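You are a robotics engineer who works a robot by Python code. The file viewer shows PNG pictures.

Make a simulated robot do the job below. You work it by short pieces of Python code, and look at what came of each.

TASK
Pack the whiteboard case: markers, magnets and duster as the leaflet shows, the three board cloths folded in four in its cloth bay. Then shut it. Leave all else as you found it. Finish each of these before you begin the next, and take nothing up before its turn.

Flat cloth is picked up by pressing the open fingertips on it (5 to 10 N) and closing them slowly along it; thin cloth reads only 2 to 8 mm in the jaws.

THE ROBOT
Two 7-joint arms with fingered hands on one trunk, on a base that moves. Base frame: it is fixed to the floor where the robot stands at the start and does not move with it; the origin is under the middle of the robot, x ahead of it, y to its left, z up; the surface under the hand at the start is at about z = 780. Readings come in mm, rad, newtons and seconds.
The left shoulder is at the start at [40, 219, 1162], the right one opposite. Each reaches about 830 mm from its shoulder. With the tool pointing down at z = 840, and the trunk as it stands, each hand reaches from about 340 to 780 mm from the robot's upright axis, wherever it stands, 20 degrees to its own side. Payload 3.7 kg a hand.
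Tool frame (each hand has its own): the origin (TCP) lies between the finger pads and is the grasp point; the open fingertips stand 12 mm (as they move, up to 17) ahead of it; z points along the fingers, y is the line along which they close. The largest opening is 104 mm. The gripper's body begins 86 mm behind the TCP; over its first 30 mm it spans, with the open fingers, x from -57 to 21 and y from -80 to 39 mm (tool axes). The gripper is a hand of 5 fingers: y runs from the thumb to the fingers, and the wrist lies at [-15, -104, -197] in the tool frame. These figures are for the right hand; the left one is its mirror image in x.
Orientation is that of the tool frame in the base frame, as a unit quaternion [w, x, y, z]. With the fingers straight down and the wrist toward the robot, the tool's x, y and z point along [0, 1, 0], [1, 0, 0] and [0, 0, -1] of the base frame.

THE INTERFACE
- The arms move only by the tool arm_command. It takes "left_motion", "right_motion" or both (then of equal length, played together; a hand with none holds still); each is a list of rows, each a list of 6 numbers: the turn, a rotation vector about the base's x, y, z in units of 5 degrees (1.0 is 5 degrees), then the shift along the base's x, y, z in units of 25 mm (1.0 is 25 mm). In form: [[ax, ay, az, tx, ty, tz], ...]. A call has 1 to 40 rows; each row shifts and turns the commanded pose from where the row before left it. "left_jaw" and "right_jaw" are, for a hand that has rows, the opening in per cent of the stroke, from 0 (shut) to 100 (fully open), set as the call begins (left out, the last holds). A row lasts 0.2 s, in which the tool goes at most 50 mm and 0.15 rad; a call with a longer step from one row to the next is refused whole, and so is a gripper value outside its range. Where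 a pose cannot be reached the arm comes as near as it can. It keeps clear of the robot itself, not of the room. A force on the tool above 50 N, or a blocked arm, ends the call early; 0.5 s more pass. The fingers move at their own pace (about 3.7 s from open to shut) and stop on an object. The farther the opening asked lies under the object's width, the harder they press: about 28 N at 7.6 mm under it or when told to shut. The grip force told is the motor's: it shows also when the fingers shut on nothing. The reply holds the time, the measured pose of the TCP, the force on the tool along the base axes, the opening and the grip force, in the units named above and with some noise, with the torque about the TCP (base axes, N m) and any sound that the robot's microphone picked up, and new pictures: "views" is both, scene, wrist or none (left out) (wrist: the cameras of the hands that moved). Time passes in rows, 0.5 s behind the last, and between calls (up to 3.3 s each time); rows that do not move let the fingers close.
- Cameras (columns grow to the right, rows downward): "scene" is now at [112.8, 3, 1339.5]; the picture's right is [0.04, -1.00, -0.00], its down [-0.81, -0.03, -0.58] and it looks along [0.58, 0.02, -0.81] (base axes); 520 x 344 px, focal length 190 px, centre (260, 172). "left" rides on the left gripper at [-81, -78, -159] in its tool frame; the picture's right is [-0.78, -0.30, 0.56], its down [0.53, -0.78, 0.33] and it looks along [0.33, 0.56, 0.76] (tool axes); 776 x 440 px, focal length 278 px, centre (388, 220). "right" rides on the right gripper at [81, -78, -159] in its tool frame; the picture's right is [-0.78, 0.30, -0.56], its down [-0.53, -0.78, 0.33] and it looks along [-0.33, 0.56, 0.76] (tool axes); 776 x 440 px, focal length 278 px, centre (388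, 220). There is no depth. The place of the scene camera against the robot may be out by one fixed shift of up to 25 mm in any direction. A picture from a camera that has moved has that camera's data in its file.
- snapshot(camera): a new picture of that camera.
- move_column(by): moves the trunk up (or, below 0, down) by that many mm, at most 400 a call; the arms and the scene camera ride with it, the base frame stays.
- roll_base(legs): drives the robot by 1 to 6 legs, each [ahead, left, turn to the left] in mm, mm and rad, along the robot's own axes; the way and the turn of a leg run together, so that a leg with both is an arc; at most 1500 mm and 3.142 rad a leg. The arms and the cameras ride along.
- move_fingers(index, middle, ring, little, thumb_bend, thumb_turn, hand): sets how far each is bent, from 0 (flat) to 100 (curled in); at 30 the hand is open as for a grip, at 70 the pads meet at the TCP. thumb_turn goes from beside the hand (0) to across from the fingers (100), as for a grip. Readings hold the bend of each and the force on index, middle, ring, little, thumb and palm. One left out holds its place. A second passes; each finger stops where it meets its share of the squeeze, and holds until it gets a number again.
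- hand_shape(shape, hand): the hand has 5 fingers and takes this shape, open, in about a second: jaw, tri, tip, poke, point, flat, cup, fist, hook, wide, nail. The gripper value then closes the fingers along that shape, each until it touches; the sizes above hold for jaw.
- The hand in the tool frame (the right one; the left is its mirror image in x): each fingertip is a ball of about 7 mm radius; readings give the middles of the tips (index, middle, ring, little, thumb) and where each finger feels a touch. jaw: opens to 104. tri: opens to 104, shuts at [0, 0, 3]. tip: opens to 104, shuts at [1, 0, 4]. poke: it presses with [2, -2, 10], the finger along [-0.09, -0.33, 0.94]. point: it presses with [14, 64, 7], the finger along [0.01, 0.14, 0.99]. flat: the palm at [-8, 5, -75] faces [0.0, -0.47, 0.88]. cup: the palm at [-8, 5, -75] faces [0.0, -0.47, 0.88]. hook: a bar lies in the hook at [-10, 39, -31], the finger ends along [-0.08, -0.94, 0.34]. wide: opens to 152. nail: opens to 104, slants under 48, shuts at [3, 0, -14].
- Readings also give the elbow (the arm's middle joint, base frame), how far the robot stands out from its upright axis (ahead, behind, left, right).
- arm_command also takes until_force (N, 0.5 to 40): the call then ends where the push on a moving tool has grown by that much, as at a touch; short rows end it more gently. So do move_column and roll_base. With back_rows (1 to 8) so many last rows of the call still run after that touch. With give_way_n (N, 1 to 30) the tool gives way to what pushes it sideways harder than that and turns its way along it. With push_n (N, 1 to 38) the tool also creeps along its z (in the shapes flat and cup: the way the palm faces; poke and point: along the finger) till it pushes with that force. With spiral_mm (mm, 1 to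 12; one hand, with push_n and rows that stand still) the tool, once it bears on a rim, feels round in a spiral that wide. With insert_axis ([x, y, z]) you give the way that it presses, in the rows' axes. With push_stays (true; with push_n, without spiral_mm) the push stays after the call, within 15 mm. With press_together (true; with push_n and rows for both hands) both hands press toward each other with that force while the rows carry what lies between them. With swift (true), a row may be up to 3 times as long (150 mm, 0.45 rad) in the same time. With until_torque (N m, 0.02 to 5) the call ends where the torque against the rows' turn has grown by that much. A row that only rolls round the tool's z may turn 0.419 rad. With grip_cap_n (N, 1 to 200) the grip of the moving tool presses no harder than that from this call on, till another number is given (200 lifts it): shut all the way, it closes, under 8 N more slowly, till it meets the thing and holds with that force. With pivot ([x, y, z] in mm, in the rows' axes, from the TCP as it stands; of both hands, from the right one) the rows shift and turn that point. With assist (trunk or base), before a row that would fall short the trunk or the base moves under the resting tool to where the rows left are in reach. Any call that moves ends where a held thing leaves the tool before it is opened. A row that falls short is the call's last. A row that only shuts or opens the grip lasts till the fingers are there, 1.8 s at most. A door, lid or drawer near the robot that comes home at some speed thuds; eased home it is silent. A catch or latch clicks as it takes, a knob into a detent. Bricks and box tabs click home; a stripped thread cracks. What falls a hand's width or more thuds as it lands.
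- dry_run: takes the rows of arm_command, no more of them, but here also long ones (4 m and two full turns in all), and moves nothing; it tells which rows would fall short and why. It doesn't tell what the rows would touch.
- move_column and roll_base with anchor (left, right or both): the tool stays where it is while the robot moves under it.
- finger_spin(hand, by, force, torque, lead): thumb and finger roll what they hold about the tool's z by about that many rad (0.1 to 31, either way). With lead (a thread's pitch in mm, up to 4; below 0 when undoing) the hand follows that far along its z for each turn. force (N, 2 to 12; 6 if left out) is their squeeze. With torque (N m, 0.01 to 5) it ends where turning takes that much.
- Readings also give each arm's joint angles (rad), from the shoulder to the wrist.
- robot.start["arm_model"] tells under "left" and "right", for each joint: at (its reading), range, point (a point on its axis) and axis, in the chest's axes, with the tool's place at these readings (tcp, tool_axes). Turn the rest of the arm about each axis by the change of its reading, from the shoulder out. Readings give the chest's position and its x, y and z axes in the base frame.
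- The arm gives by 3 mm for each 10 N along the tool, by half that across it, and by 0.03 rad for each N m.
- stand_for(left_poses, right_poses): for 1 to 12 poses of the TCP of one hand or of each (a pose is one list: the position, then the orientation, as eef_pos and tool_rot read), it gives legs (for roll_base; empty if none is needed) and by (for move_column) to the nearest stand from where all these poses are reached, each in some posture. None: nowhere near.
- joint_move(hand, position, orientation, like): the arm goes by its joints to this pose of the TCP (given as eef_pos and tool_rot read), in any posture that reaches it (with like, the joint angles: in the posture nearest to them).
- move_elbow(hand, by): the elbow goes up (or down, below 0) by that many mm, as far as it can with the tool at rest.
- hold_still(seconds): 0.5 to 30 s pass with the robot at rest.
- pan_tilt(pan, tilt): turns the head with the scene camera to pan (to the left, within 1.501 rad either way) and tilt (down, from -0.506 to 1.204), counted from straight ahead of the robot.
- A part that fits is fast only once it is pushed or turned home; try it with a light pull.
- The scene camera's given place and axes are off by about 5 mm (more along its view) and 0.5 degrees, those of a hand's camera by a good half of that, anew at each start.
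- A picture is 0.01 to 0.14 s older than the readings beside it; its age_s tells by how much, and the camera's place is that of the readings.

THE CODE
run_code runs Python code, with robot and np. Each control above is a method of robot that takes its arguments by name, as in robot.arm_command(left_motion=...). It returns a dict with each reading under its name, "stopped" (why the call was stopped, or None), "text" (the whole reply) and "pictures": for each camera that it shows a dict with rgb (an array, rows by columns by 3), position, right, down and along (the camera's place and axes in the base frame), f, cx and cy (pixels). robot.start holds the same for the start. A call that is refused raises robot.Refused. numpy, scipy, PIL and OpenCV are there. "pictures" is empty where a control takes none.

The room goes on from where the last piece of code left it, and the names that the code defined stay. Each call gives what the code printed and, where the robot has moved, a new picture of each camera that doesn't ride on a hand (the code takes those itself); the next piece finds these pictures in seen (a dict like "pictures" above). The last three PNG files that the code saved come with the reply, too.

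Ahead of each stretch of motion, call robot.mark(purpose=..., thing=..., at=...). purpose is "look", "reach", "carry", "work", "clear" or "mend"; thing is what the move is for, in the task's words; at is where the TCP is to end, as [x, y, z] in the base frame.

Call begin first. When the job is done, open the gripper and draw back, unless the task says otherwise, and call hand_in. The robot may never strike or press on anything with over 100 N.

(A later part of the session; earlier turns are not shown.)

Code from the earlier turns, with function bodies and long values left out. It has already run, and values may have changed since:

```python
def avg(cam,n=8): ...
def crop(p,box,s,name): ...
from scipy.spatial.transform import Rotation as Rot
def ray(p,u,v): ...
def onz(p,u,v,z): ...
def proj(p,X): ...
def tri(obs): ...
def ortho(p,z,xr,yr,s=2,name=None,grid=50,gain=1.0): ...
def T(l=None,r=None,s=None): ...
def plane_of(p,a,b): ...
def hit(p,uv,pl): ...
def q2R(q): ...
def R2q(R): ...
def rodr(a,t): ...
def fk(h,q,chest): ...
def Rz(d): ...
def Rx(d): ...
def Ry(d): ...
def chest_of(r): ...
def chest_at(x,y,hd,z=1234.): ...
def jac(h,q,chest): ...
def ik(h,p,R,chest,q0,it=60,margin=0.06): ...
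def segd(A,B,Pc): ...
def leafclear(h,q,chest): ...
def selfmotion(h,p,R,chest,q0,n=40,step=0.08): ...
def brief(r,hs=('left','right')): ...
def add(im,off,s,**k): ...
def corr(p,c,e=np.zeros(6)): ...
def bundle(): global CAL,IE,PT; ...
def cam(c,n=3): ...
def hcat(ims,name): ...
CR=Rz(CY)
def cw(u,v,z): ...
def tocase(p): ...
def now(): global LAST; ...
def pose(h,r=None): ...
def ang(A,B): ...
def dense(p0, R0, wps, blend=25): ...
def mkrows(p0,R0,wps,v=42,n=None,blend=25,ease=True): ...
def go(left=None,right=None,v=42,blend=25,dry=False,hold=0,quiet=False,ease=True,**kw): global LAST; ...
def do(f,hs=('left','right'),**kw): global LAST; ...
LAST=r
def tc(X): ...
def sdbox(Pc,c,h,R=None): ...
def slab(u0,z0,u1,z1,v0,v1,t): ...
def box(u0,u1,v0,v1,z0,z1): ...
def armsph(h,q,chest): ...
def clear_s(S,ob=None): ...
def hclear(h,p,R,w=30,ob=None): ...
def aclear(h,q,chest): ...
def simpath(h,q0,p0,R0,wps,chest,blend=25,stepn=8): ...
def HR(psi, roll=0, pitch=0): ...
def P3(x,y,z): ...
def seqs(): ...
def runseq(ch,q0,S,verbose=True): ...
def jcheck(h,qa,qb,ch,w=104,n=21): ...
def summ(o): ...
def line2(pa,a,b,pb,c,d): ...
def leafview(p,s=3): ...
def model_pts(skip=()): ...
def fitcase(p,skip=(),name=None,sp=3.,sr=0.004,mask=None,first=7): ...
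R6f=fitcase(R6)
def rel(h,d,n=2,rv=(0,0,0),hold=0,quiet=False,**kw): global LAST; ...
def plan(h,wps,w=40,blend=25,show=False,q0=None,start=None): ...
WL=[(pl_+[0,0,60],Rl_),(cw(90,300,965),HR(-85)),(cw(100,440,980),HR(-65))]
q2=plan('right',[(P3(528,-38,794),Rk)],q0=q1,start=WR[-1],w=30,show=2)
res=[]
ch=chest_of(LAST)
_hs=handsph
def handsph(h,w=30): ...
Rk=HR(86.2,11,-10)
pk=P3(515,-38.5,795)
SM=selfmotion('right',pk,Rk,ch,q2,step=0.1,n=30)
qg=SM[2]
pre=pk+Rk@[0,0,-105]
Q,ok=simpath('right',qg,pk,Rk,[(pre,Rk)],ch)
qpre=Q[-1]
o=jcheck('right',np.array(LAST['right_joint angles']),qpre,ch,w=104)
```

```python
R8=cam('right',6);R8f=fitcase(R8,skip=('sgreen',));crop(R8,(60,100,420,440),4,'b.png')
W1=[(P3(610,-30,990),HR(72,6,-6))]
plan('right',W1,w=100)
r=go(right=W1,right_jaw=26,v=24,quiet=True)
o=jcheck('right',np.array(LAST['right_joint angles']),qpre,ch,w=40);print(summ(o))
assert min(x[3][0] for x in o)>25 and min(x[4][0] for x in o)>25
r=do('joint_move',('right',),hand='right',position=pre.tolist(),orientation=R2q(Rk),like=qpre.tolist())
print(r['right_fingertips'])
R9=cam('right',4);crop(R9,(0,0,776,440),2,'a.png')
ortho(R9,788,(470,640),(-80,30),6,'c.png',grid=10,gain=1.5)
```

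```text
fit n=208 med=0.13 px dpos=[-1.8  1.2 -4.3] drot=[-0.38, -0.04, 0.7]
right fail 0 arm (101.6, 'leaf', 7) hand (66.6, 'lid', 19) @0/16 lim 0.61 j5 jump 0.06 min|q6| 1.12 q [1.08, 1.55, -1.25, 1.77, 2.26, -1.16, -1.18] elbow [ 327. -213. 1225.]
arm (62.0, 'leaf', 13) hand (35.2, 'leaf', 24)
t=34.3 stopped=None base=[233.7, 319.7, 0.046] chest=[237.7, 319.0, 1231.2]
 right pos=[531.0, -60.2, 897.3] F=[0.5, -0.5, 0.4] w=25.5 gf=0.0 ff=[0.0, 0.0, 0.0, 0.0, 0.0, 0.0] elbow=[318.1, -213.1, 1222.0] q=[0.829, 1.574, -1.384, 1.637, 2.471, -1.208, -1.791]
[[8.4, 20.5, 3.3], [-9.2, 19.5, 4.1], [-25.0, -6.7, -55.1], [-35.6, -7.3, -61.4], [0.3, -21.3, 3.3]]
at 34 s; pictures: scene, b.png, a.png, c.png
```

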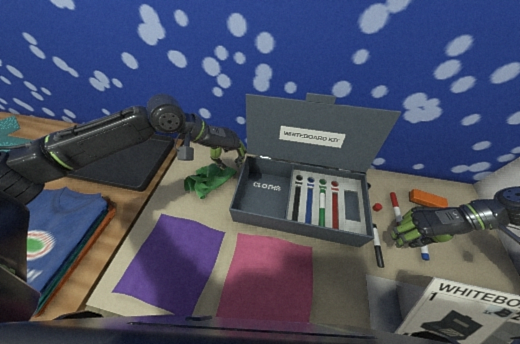

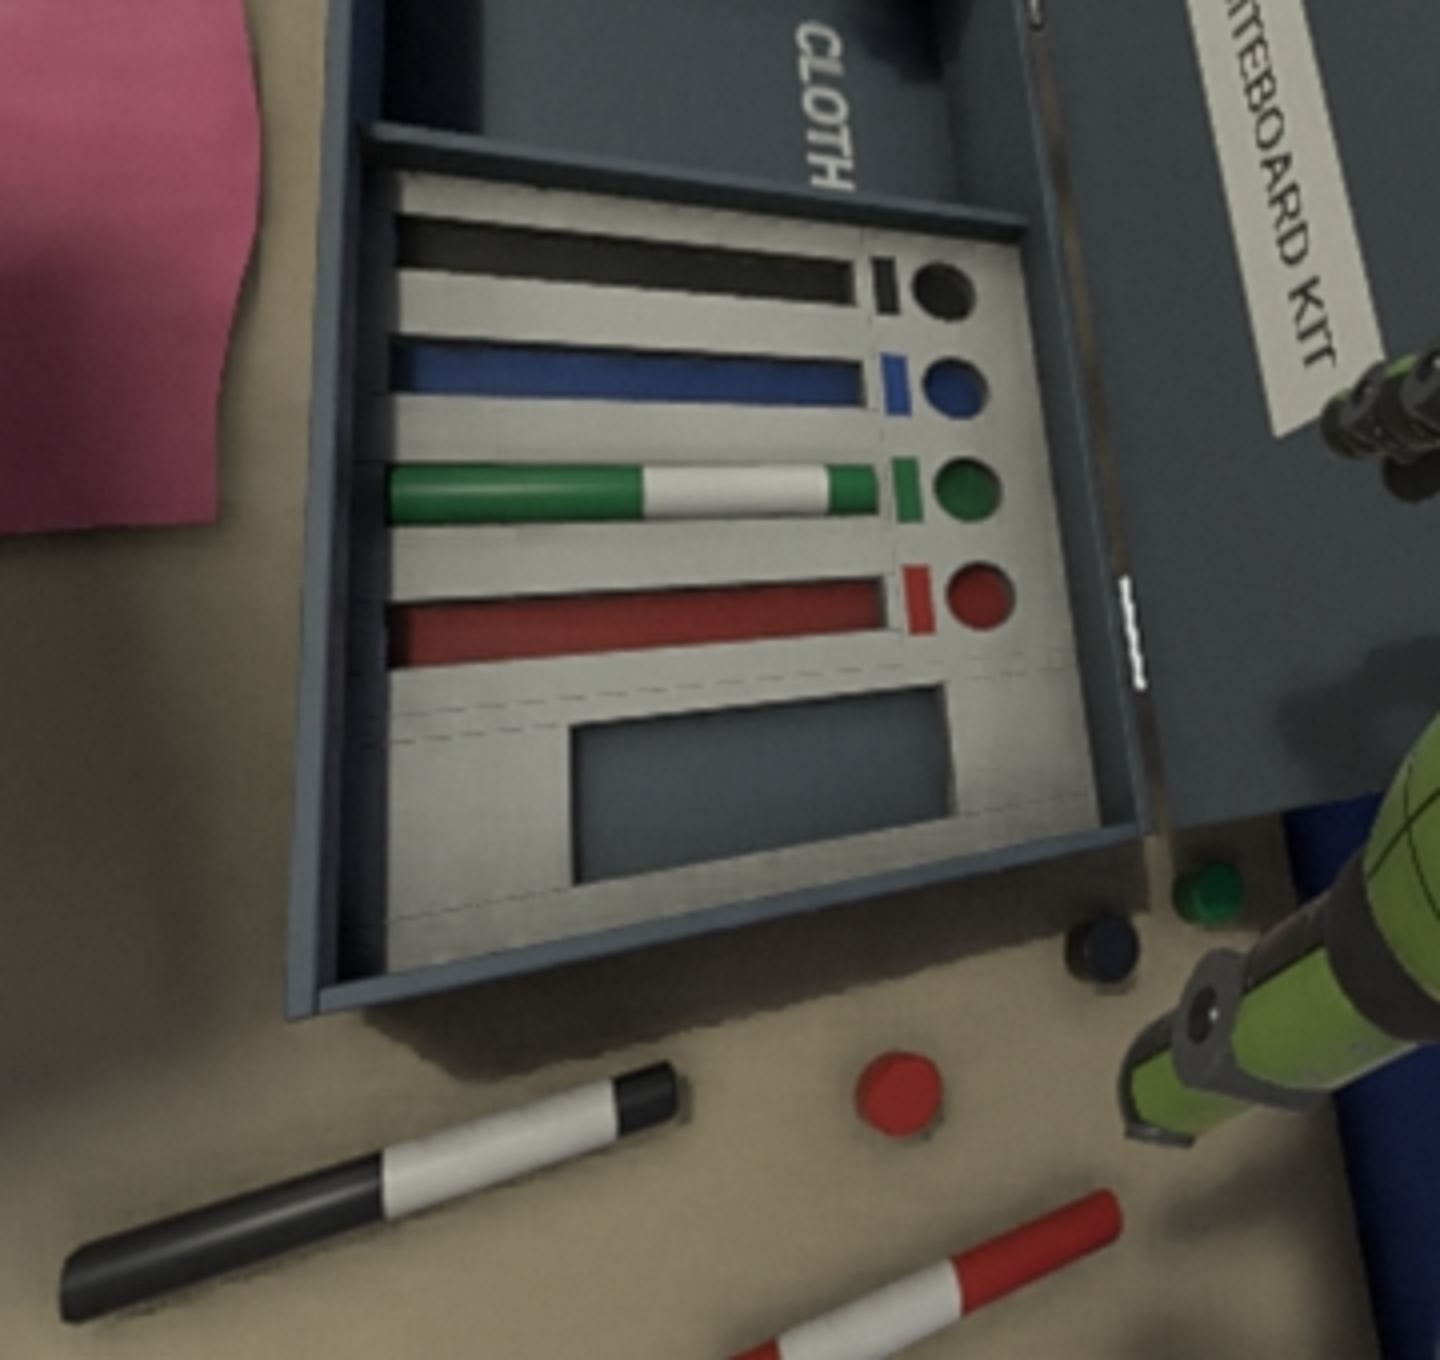

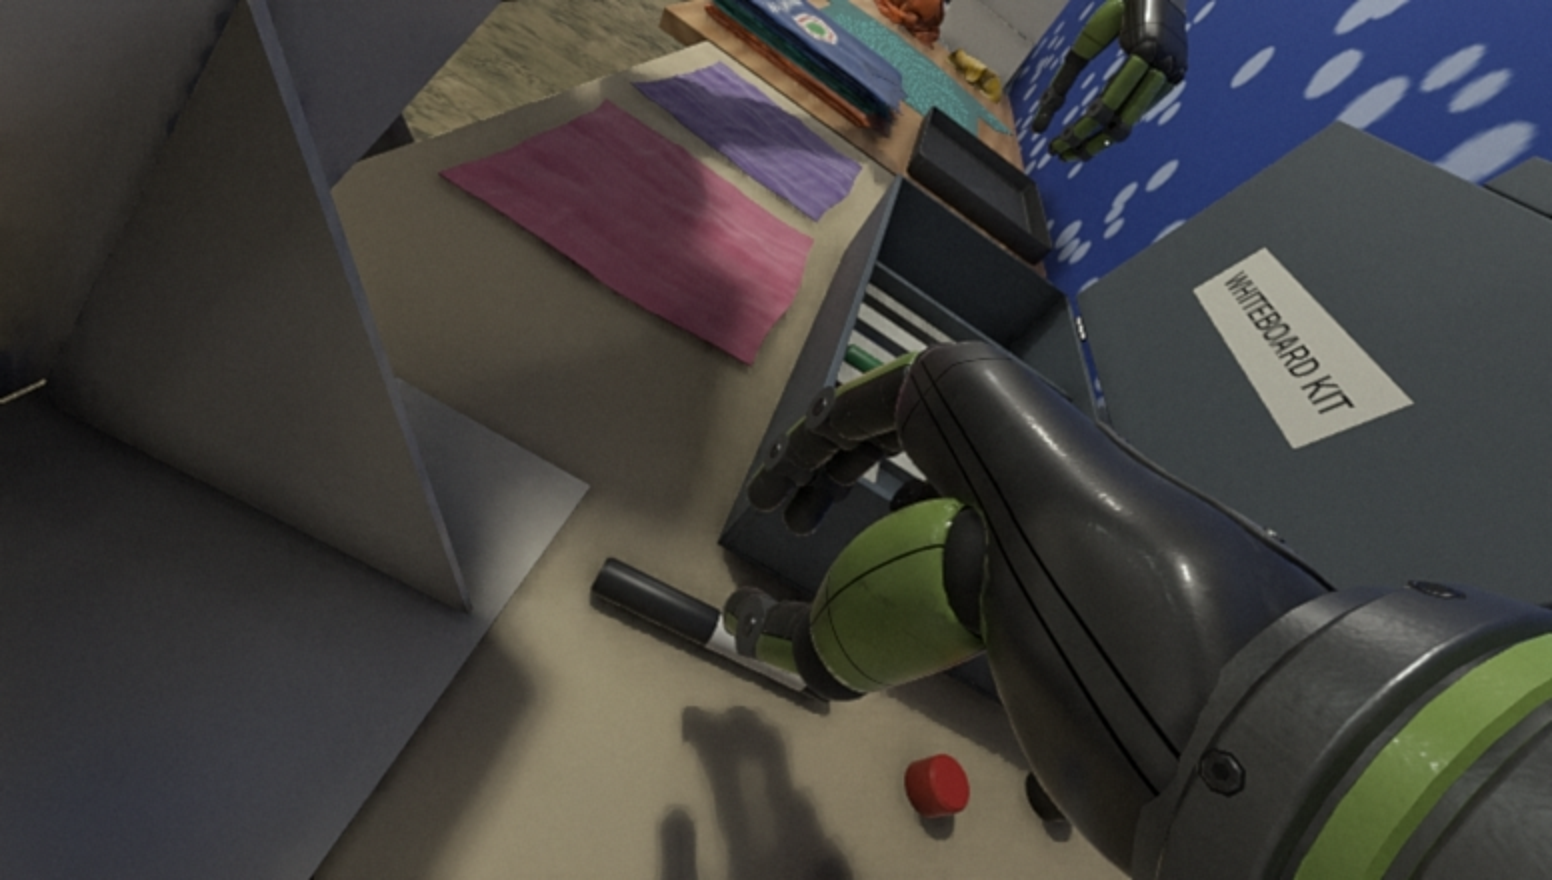

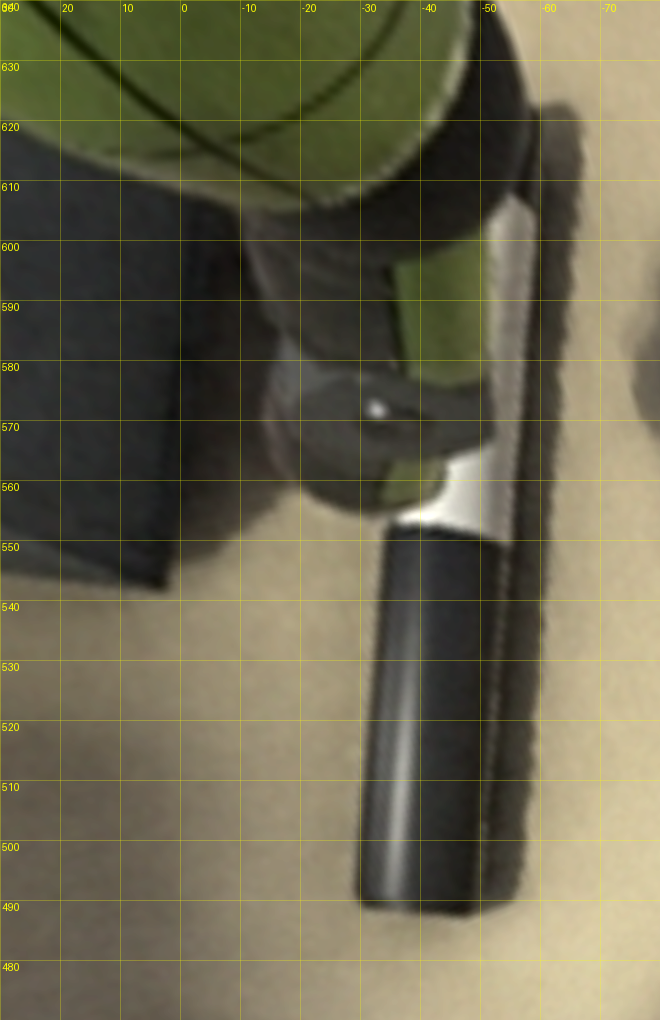

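```python
pk2=P3(518,-43.5,799)
q=plan('right',[(pk2,Rk)],w=26,show=3)
print(tri([(R9,720/2,543/2),(R8f,60+0,0)]) if 0 else onz(R9,720/2,543/2,783),onz(R9,589/2,485/2,783),onz(R9,941/2,778/2,803))
```

```text
right fail 0 arm (10.3, 'leaf', 12) hand (12.1, 'front', 15) @10/12 lim 0.34 j5 jump 0.02 min|q6| 1.05 q [0.69, 1.4, -1.48, 1.49, 2.52, -1.05, -1.98] elbow [ 350. -204. 1175.]
    [531. -60. 897.] [0.83, 1.56, -1.38, 1.63, 2.47, -1.21, -1.79] (61.5, 'leaf', 13) (35.8, 'leaf', 24)
    [527. -55. 868.] [0.79, 1.52, -1.42, 1.6, 2.48, -1.16, -1.84] (45.6, 'leaf', 13) (31.1, 'leaf', 24)
    [523. -50. 838.] [0.75, 1.47, -1.45, 1.56, 2.5, -1.1, -1.9] (29.4, 'leaf', 12) (18.0, 'front', 15)
    [519. -45. 809.] [0.71, 1.42, -1.48, 1.51, 2.52, -1.06, -1.96] (14.5, 'leaf', 12) (13.5, 'front', 15)
[544.3   6.7 783. ] [465.1   7.6 783. ] [681.  -81.4 803. ]
at 34 s; pictures: none, as the robot has not moved
```

```python
ch=chest_of(LAST);qn=np.array(LAST['right_joint angles'])
Q,ok=simpath('right',qg,pk,Rk,[(pk2,Rk),(pk2+Rk@[0,0,-30],Rk)],ch,blend=0);qlow=Q[-1];plow=pk2+Rk@[0,0,-30]
for o in jcheck('right',qn,qlow,ch,w=26,n=9):print(o)
print(qlow.round(2).tolist(),plow)
```

```text
(np.float64(0.0), [529.0, -60.0, 899.0], [317.0, -214.0, 1221.0], (61.7, 'leaf', 13), (33.8, 'leaf', 24))
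(np.float64(0.12), [528.0, -55.0, 888.0], [322.0, -213.0, 1217.0], (54.8, 'leaf', 13), (30.2, 'leaf', 24))
(np.float64(0.25), [528.0, -50.0, 878.0], [327.0, -212.0, 1213.0], (49.2, 'leaf', 13), (29.3, 'leaf', 24))
(np.float64(0.38), [527.0, -47.0, 869.0], [332.0, -211.0, 1211.0], (45.0, 'leaf', 13), (26.5, 'front', 17))
(np.float64(0.5), [526.0, -44.0, 860.0], [338.0, -210.0, 1209.0], (42.0, 'leaf', 13), (20.4, 'front', 15))
(np.float64(0.62), [525.0, -43.0, 851.0], [344.0, -209.0, 1208.0], (39.8, 'leaf', 12), (14.6, 'rwall', 15))
(np.float64(0.75), [524.0, -43.0, 843.0], [350.0, -208.0, 1208.0], (38.6, 'leaf', 12), (12.4, 'front', 15))
(np.float64(0.88), [523.0, -46.0, 835.0], [356.0, -207.0, 1209.0], (38.5, 'leaf', 12), (14.1, 'rwall', 15))
(np.float64(1.0), [523.0, -50.0, 828.0], [362.0, -206.0, 1211.0], (39.3, 'leaf', 12), (17.7, 'rwall', 15))
[1.46, 1.42, -2.29, 1.53, 2.66, -1.04, -2.03] [522.5 -49.7 828. ]
at 34 s; pictures: none, as the robot has not moved
```

```python
r=do('joint_move',('right',),hand='right',position=plow.tolist(),orientation=R2q(Rk),like=qlow.tolist())
plan('right',[(pk2,Rk)],w=26)
R10=cam('right',4);crop(R10,(180,130,560,400),4,'a.png')
ortho(R10,792,(470,600),(-80,30),6,'c.png',grid=10,gain=1.5)
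```

```text
t=36.8 stopped=None base=[233.7, 319.7, 0.046] chest=[237.7, 319.2, 1230.3]
 right pos=[522.3, -49.2, 828.4] F=[0.5, 0.2, 0.1] w=25.5 gf=0.0 ff=[0.1, 0.0, 0.0, 0.0, 0.1, 0.0] elbow=[355.9, -206.1, 1208.1] q=[1.377, 1.44, -2.183, 1.546, 2.623, -1.047, -2.002]
right fail 0 arm (27.4, 'leaf', 12) hand (12.1, 'front', 15) @3/5 lim 0.15 j5 jump 0.03 min|q6| 0.99 q [1.29, 1.37, -2.2, 1.49, 2.71, -0.99, -2.1] elbow [ 375. -201. 1197.]
at 37 s; pictures: scene, a.png, c.png
```

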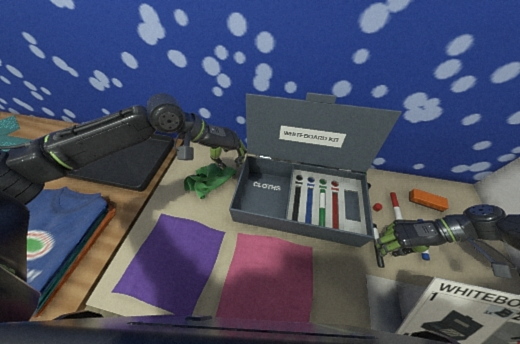

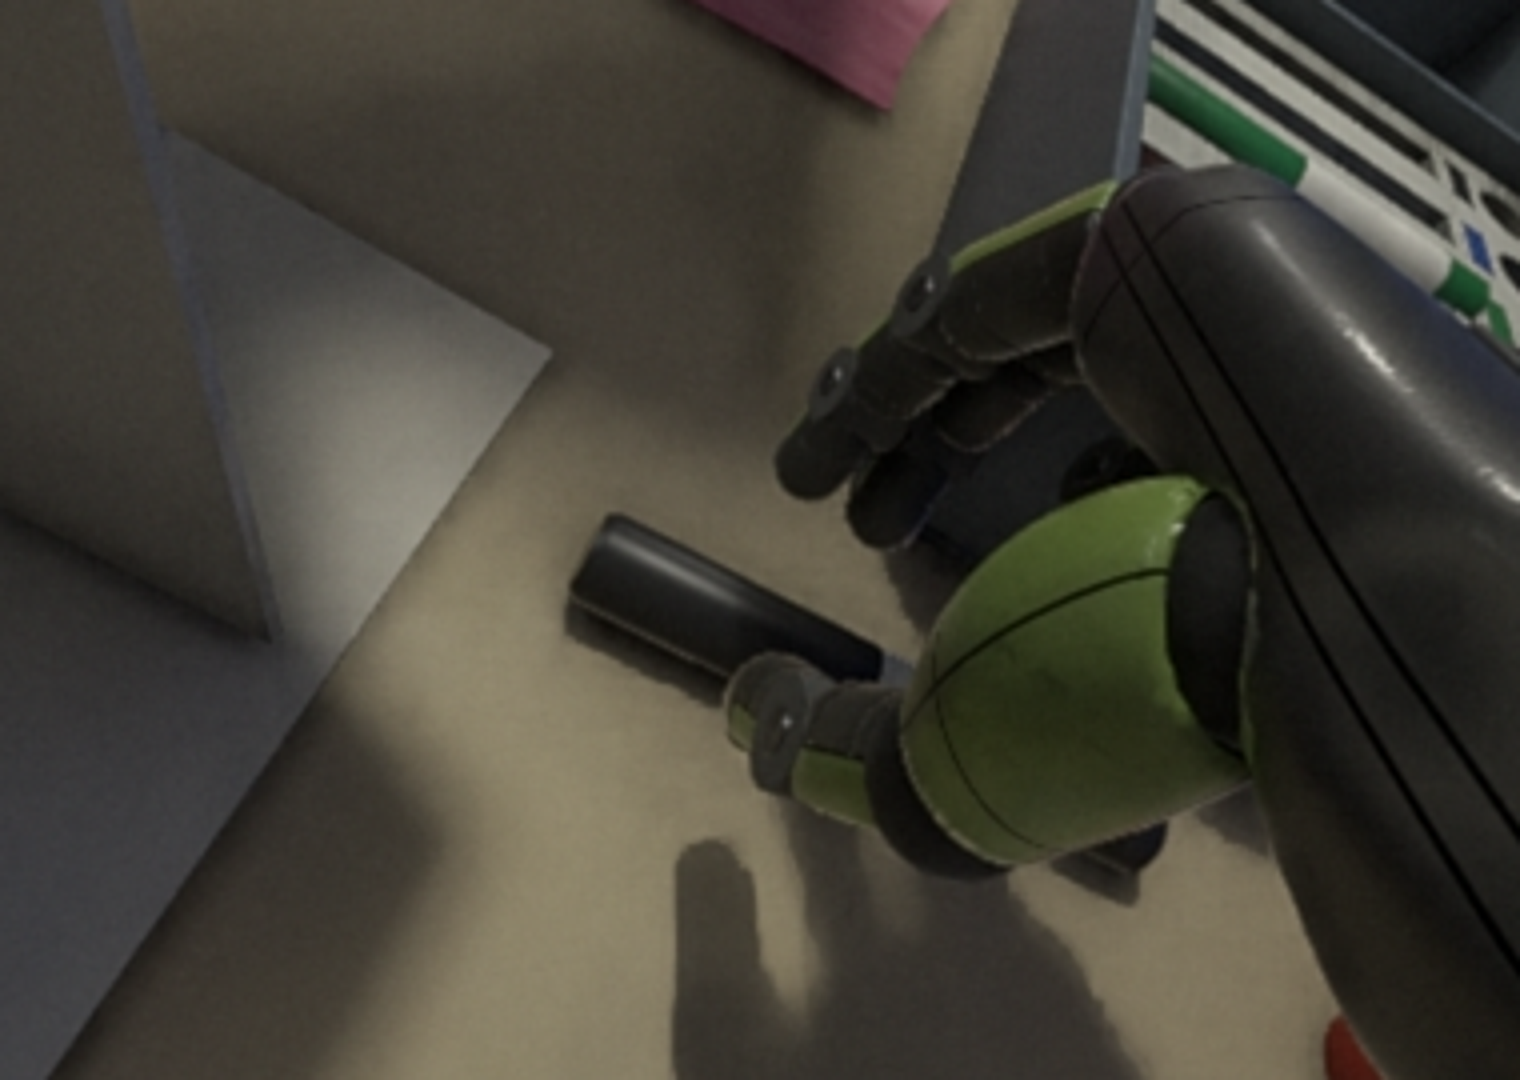

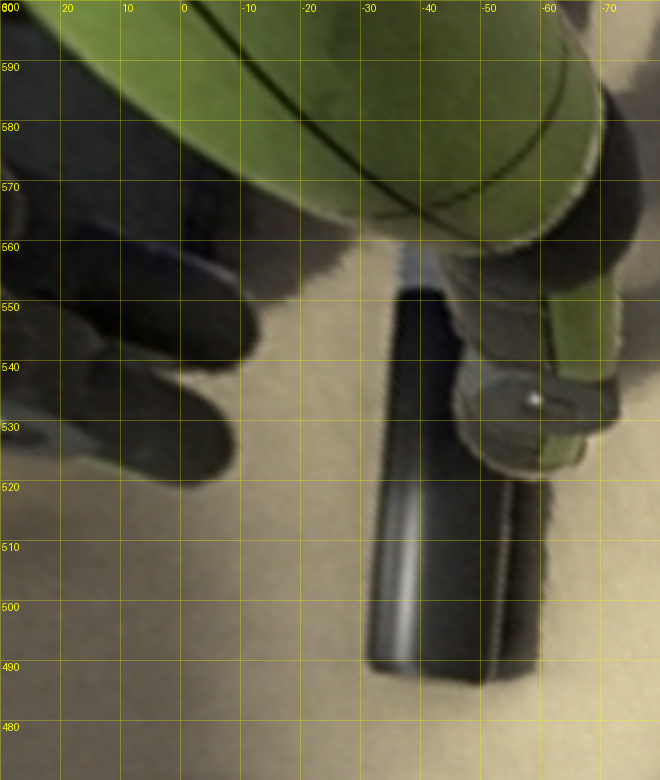

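```python
r=go(right=[(P3(517.5,-45.2,797),Rk)],v=8,until_force=3,ease=False)
r=rel('right',[0,0,0],n=1,right_jaw=0,grip_cap_n=10);print(r['right_fingertips'])
Pk=pose('right')
R11=cam('right',4);crop(R11,(180,130,560,400),4,'a.png')
```

```text
t=39.0 stopped=stopped in row 4 (right hand): the force on the tool changed by as much as was asked; the commanded pose now lies on the row's line, as far along as the tool got base=[233.7, 319.7, 0.046] chest=[237.8, 319.3, 1228.3]
 right pos=[517.5, -45.5, 796.9] F=[0.5, -0.7, 1.2] w=25.5 gf=0.0 ff=[0.0, 0.0, 0.0, 0.0, 1.2, 0.0] elbow=[367.9, -202.0, 1193.0] q=[1.22, 1.386, -2.112, 1.494, 2.683, -0.997, -2.08]
 extra: {'right_touch': [None, None, None, None, [-4.3, -23.2, 11.8]], "right joints allow a turn about the tool's z of": [1.047, -1.92], 'stopped in row 4 (right hand)': "the force on the tool changed by as much as was asked; the commanded pose now lies on the row's line, as far along as the tool got"}
t=40.3 stopped=None base=[233.7, 319.7, 0.046] chest=[237.8, 319.2, 1228.3]
 right pos=[517.4, -45.6, 796.6] F=[0.6, -0.2, 0.7] w=11.9 gf=10.1 ff=[4.6, 5.2, 0.0, 0.1, 10.0, 0.1] elbow=[369.0, -202.1, 1192.8] q=[1.218, 1.386, -2.112, 1.494, 2.684, -0.997, -2.082]
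 extra: {'left_mean force': [-0.06, 0.21, -0.14], 'right_mean force': [0.43, -0.36, 0.83], 'right_touch': [[8.8, 8.5, 4.9], [-8.6, 8.5, 4.3], None, None, [-0.3, -9.9, 5.2]], "right joints allow a turn about the tool's z of": [1.047, -1.92]}
[[8.8, 12.1, 3.8], [-7.7, 14.7, 3.8], [-25.1, -7.3, -59.7], [-36.1, -6.5, -66.0], [-0.5, -13.5, 3.1]]
at 40 s; pictures: scene, a.png
```

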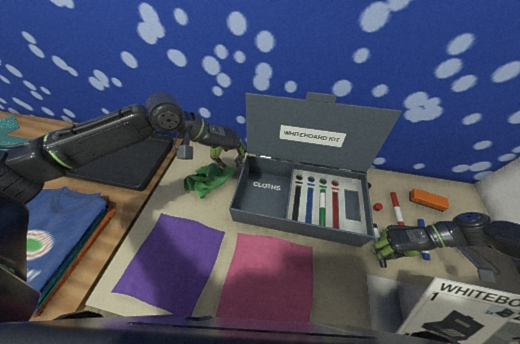

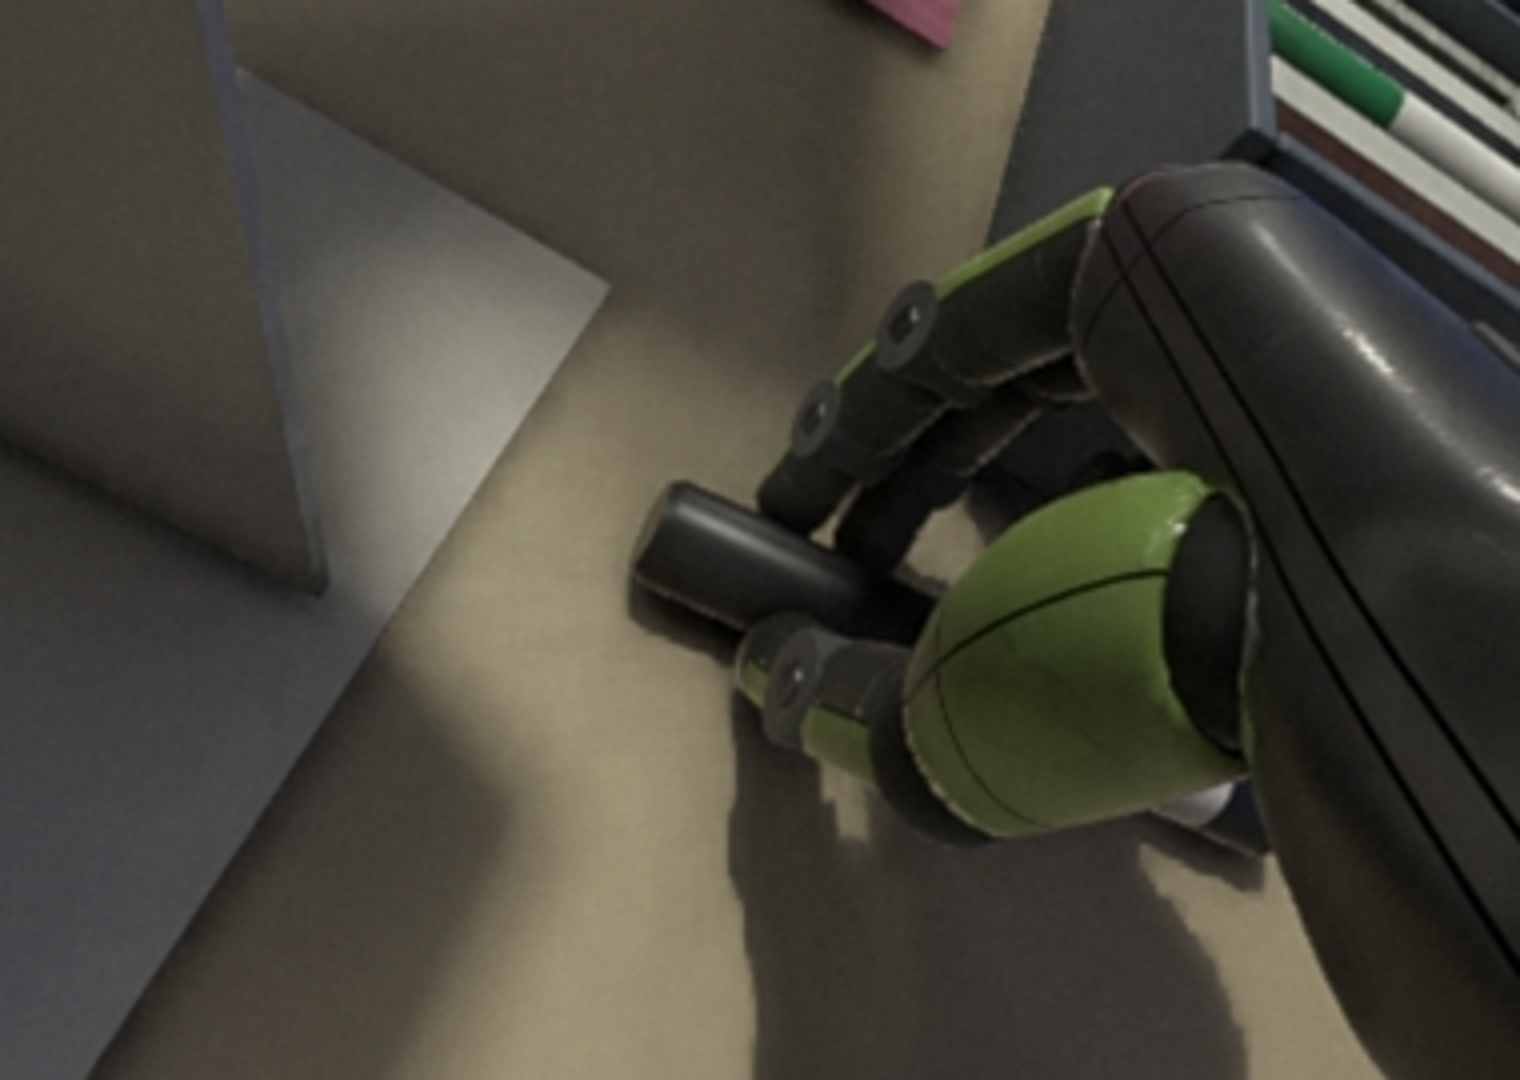

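```python
p,R=pose('right');Rsk=HR(83.5,17,-10)
Rsk=CR@Rx(6)@CR.T@Rz(-2.7)@Rk
W=[(p+Rk@[0,0,-135],Rk),(cw(47,190,932),Rsk),(cw(47,216,893),Rsk)]
plan('right',W,w=14,show=6)
t=go(right=W,dry=True);assert t.startswith('every')
robot.mark(purpose='carry',thing='black marker',at=cw(47,219,865).tolist())
r=go(right=W,v=35);print(r['right_fingertips'])
R12=cam('right',4);L12=cam('left',4)
R12f=fitcase(R12,skip=('sgreen',),name='c.png');L12f=fitcase(L12,skip=('sgreen',))
crop(R12,(180,100,560,400),4,'a.png');crop(L12,(380,40,680,260),5,'b.png')
```

```text
right fail 0 arm (23.3, 'leaf', 12) hand (17.2, 'front', 15) @0/47 lim 0.17 j5 jump 0.03 min|q6| 0.55 q [1.37, 1.0, -1.94, 1.84, 2.47, -0.55, -1.32] elbow [ 481. -144. 1185.]
    [517. -46. 797.] [1.22, 1.38, -2.11, 1.48, 2.69, -1.0, -2.09] (23.3, 'leaf', 12) (17.2, 'front', 15)
    [526. -58. 855.] [1.36, 1.5, -2.06, 1.56, 2.55, -1.13, -1.91] (44.2, 'leaf', 13) (30.8, 'rwall', 15)
    [536. -69. 912.] [1.47, 1.58, -1.97, 1.61, 2.46, -1.27, -1.76] (68.9, 'leaf', 12) (46.0, 'leaf', 24)
    [549. -29. 928.] [1.5, 1.56, -1.95, 1.71, 2.46, -1.21, -1.64] (77.9, 'leaf', 12) (46.9, 'rwall', 19)
    [564.  29. 929.] [1.49, 1.48, -1.95, 1.81, 2.47, -1.06, -1.54] (83.7, 'leaf', 12) (37.6, 'rwall', 13)
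    [579.  88. 930.] [1.48, 1.37, -1.95, 1.88, 2.47, -0.9, -1.44] (91.8, 'leaf', 11) (44.8, 'front', 13)
    [594. 146. 931.] [1.48, 1.23, -1.95, 1.91, 2.47, -0.76, -1.35] (92.3, 'leaf', 7) (49.8, 'front', 13)
    [607. 199. 922.] [1.45, 1.08, -1.95, 1.9, 2.47, -0.62, -1.29] (93.5, 'leaf', 7) (47.2, 'front', 13)
13 rows: every row is in reach
right fingertips at the last pose, as now bent (base frame): [[603.0, 234.0, 894.0], [620.0, 235.0, 892.0], [642.0, 194.0, 944.0], [654.0, 192.0, 948.0], [609.0, 209.0, 886.0]]
t=43.8 stopped=None base=[233.7, 319.7, 0.046] chest=[238.4, 320.0, 1228.8]
 right pos=[610.5, 221.7, 893.5] F=[0.3, -0.4, 0.0] w=11.5 gf=10.2 ff=[4.9, 4.8, 0.0, 0.0, 10.2, 0.1] elbow=[475.0, -146.9, 1177.0] q=[1.311, 1.016, -1.857, 1.861, 2.386, -0.571, -1.258]
 extra: {'right_touch': [[8.7, 7.8, 5.1], [-9.3, 8.8, 4.6], None, None, [0.6, -8.3, 4.8]], "right joints allow a turn about the tool's z of": [0.524, -2.618]}
[[8.8, 12.1, 3.8], [-9.4, 13.0, 3.9], [-24.8, -4.2, -66.8], [-36.8, -5.9, -71.5], [-0.5, -13.5, 3.1]]
fit n=60 med=0.09 px dpos=[-2.5  0.6 -2. ] drot=[0.03, 0.08, 1.09]
fit n=131 med=0.10 px dpos=[-1.4 -1.3  1.9] drot=[-0.12, 0.15, 0.41]
at 44 s; pictures: scene, c.png, a.png, b.png
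```

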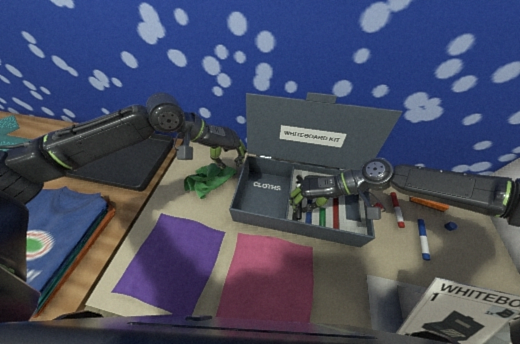

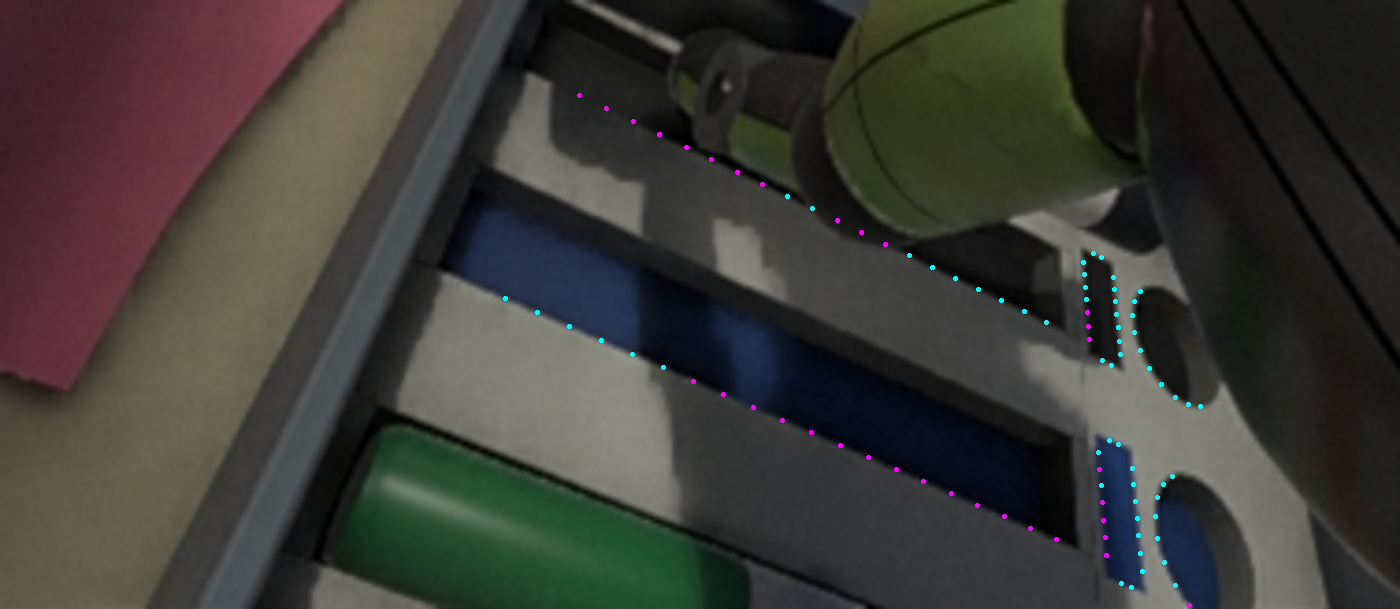

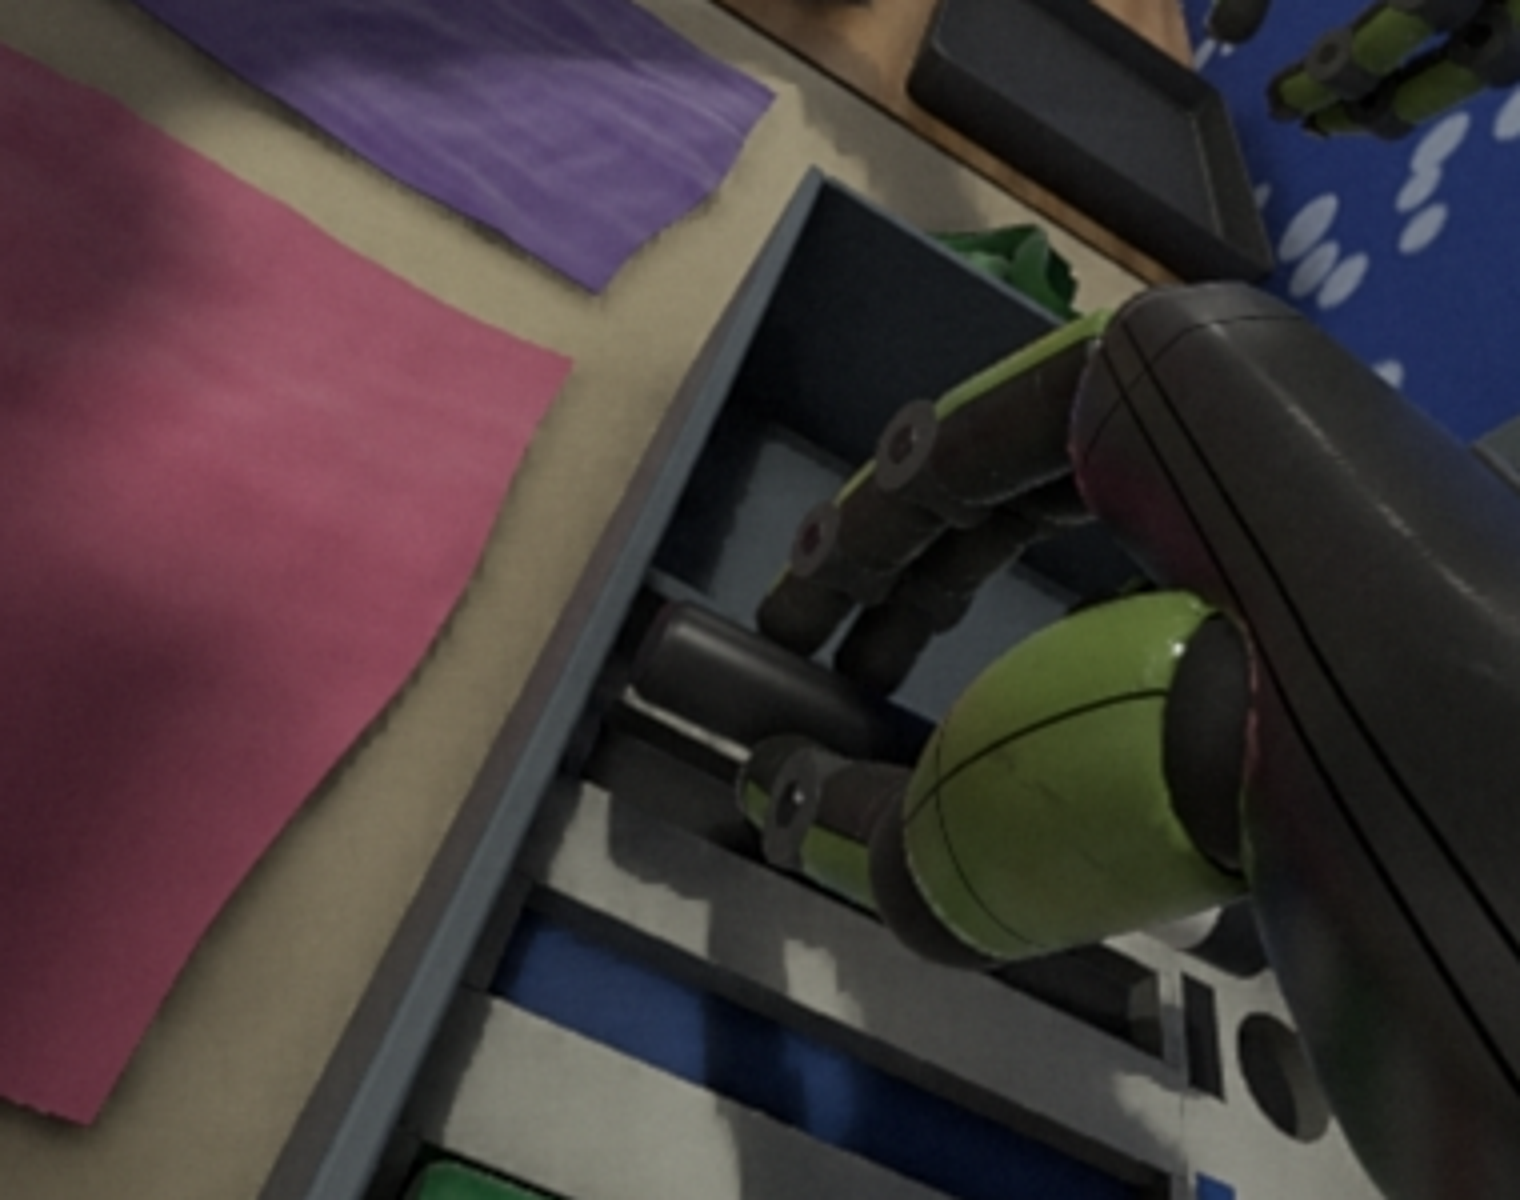

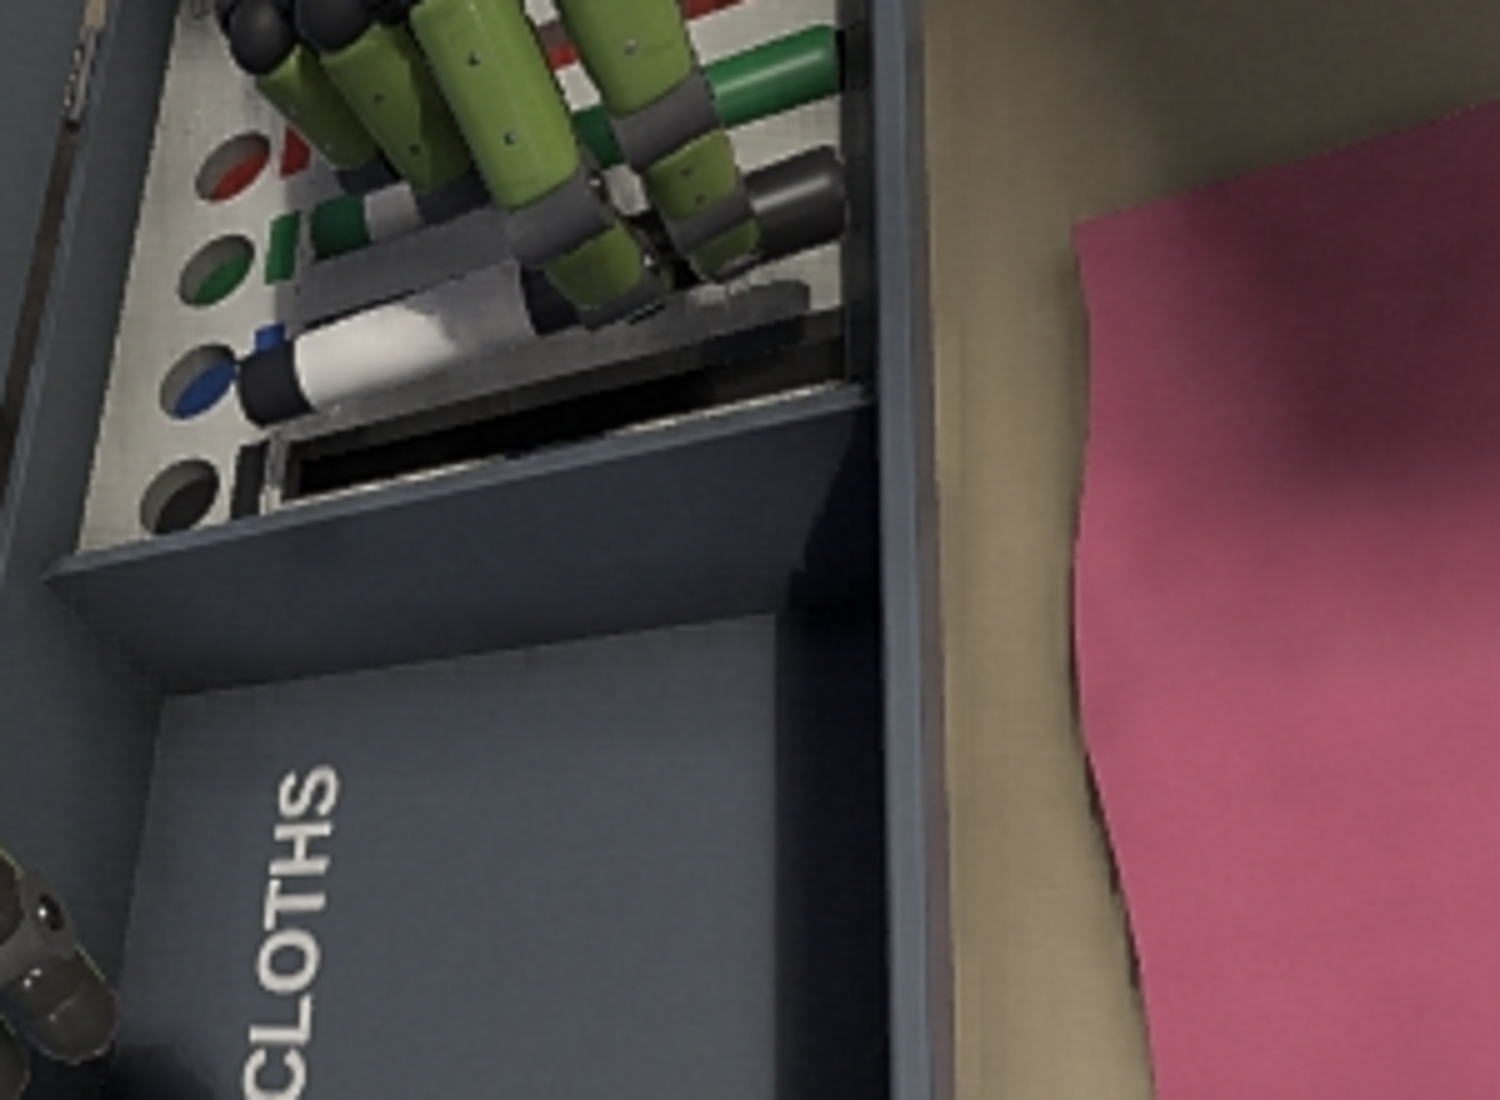

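```python
def gam(p,g=0.55):
    q=dict(p);q['rgb']=(255*(p['rgb']/255.)**g).astype(np.uint8);return q
def two(ps,zc,v,name='a.png',ur=(0,165),hw=22,s=8):
    for p in ps:print('cam',tc(p['position']))
    hcat([ortho(tocase(gam(p)),zc,ur,(v-hw,v+hw),s,grid=5) for p in ps],name)
zc=893.5-7.3-2
two([R12f,L12f],zc,220);print(tc(pose('right')[0]),zc)
```

```text
cam [ -12.    91.8 1028.6]
cam [ -11.9  464.8 1141.8]
[ 47.3 216.4 893.5] 884.2
at 44 s; pictures: a.png
```

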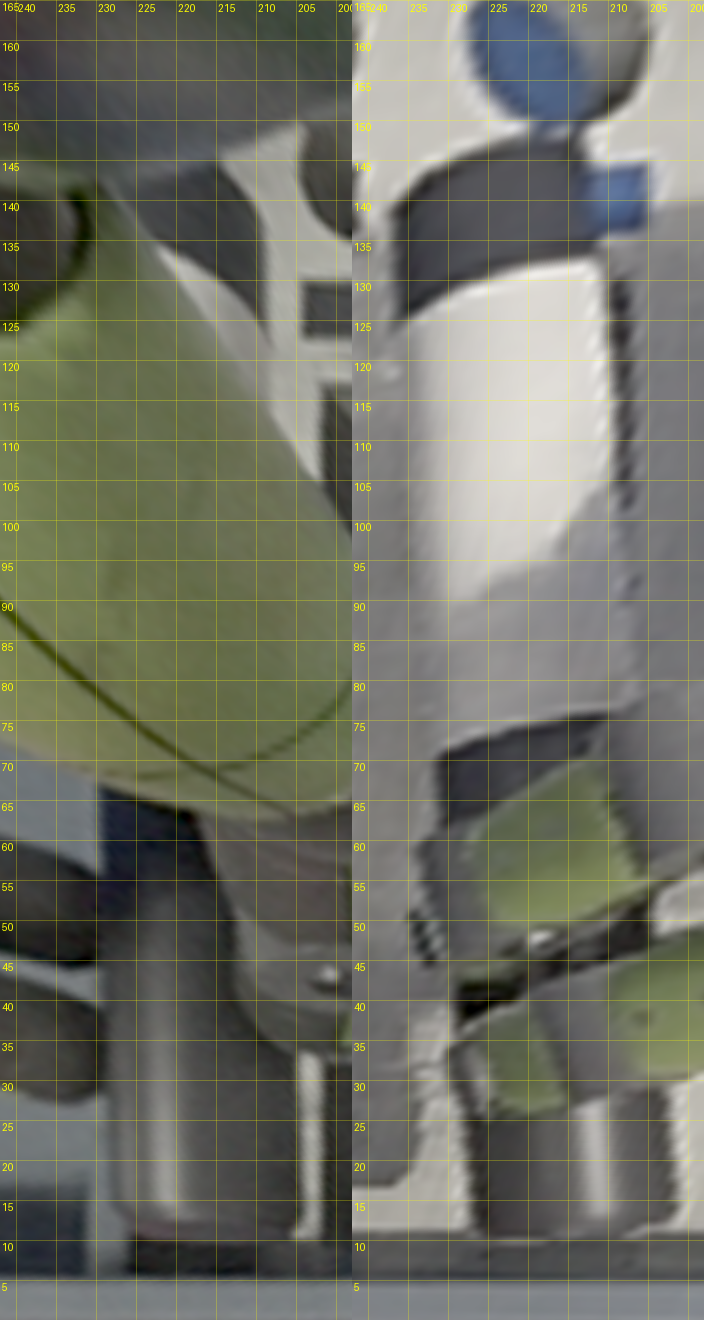

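```python
def adjust(h,d,yaw=0,pitch=0,roll=0,n=3,**kw):
    rv=np.degrees(Rot.from_matrix(CR@Rz(yaw)@Ry(pitch)@Rx(roll)@CR.T).as_rotvec())
    return rel(h,CR@np.array(d,float),n=n,rv=rv,**kw)
r=adjust('right',[3.2,3.4,-19],yaw=-3.4,pitch=-1.45)
print(tc(pose('right')[0]))
R13=cam('right',5);L13=cam('left',3)
R13f=fitcase(R13,skip=('sgreen',));L13f=fitcase(L13,skip=('sgreen','sblack','sblue'))
two([R13f,L13f],865.3,221)
```

```text
t=45.1 stopped=None base=[233.7, 319.7, 0.046] chest=[238.4, 320.0, 1228.8]
 right pos=[614.6, 225.1, 874.7] F=[0.3, 0.0, 0.1] w=11.9 gf=9.8 ff=[5.1, 4.8, 0.1, 0.0, 10.3, 0.0] elbow=[473.2, -146.1, 1168.2] q=[1.264, 1.009, -1.864, 1.864, 2.354, -0.466, -1.253]
 extra: {'right_touch': [[9.2, 7.9, 5.4], [-9.5, 7.8, 5.2], None, None, [0.5, -9.7, 4.1]], "right joints allow a turn about the tool's z of": [0.524, -2.793]}
[ 51.  220.3 874.7]
fit n=52 med=0.11 px dpos=[-1.3  1.  -2.6] drot=[0.02, 0.07, 1.11]
fit n=106 med=0.13 px dpos=[-0.4 -0.4  0. ] drot=[-0.34, 0.16, 0.29]
cam [ -18.9   99.7 1007.5]
cam [ -10.8  465.7 1139.8]
at 45 s; pictures: scene, a.png
```

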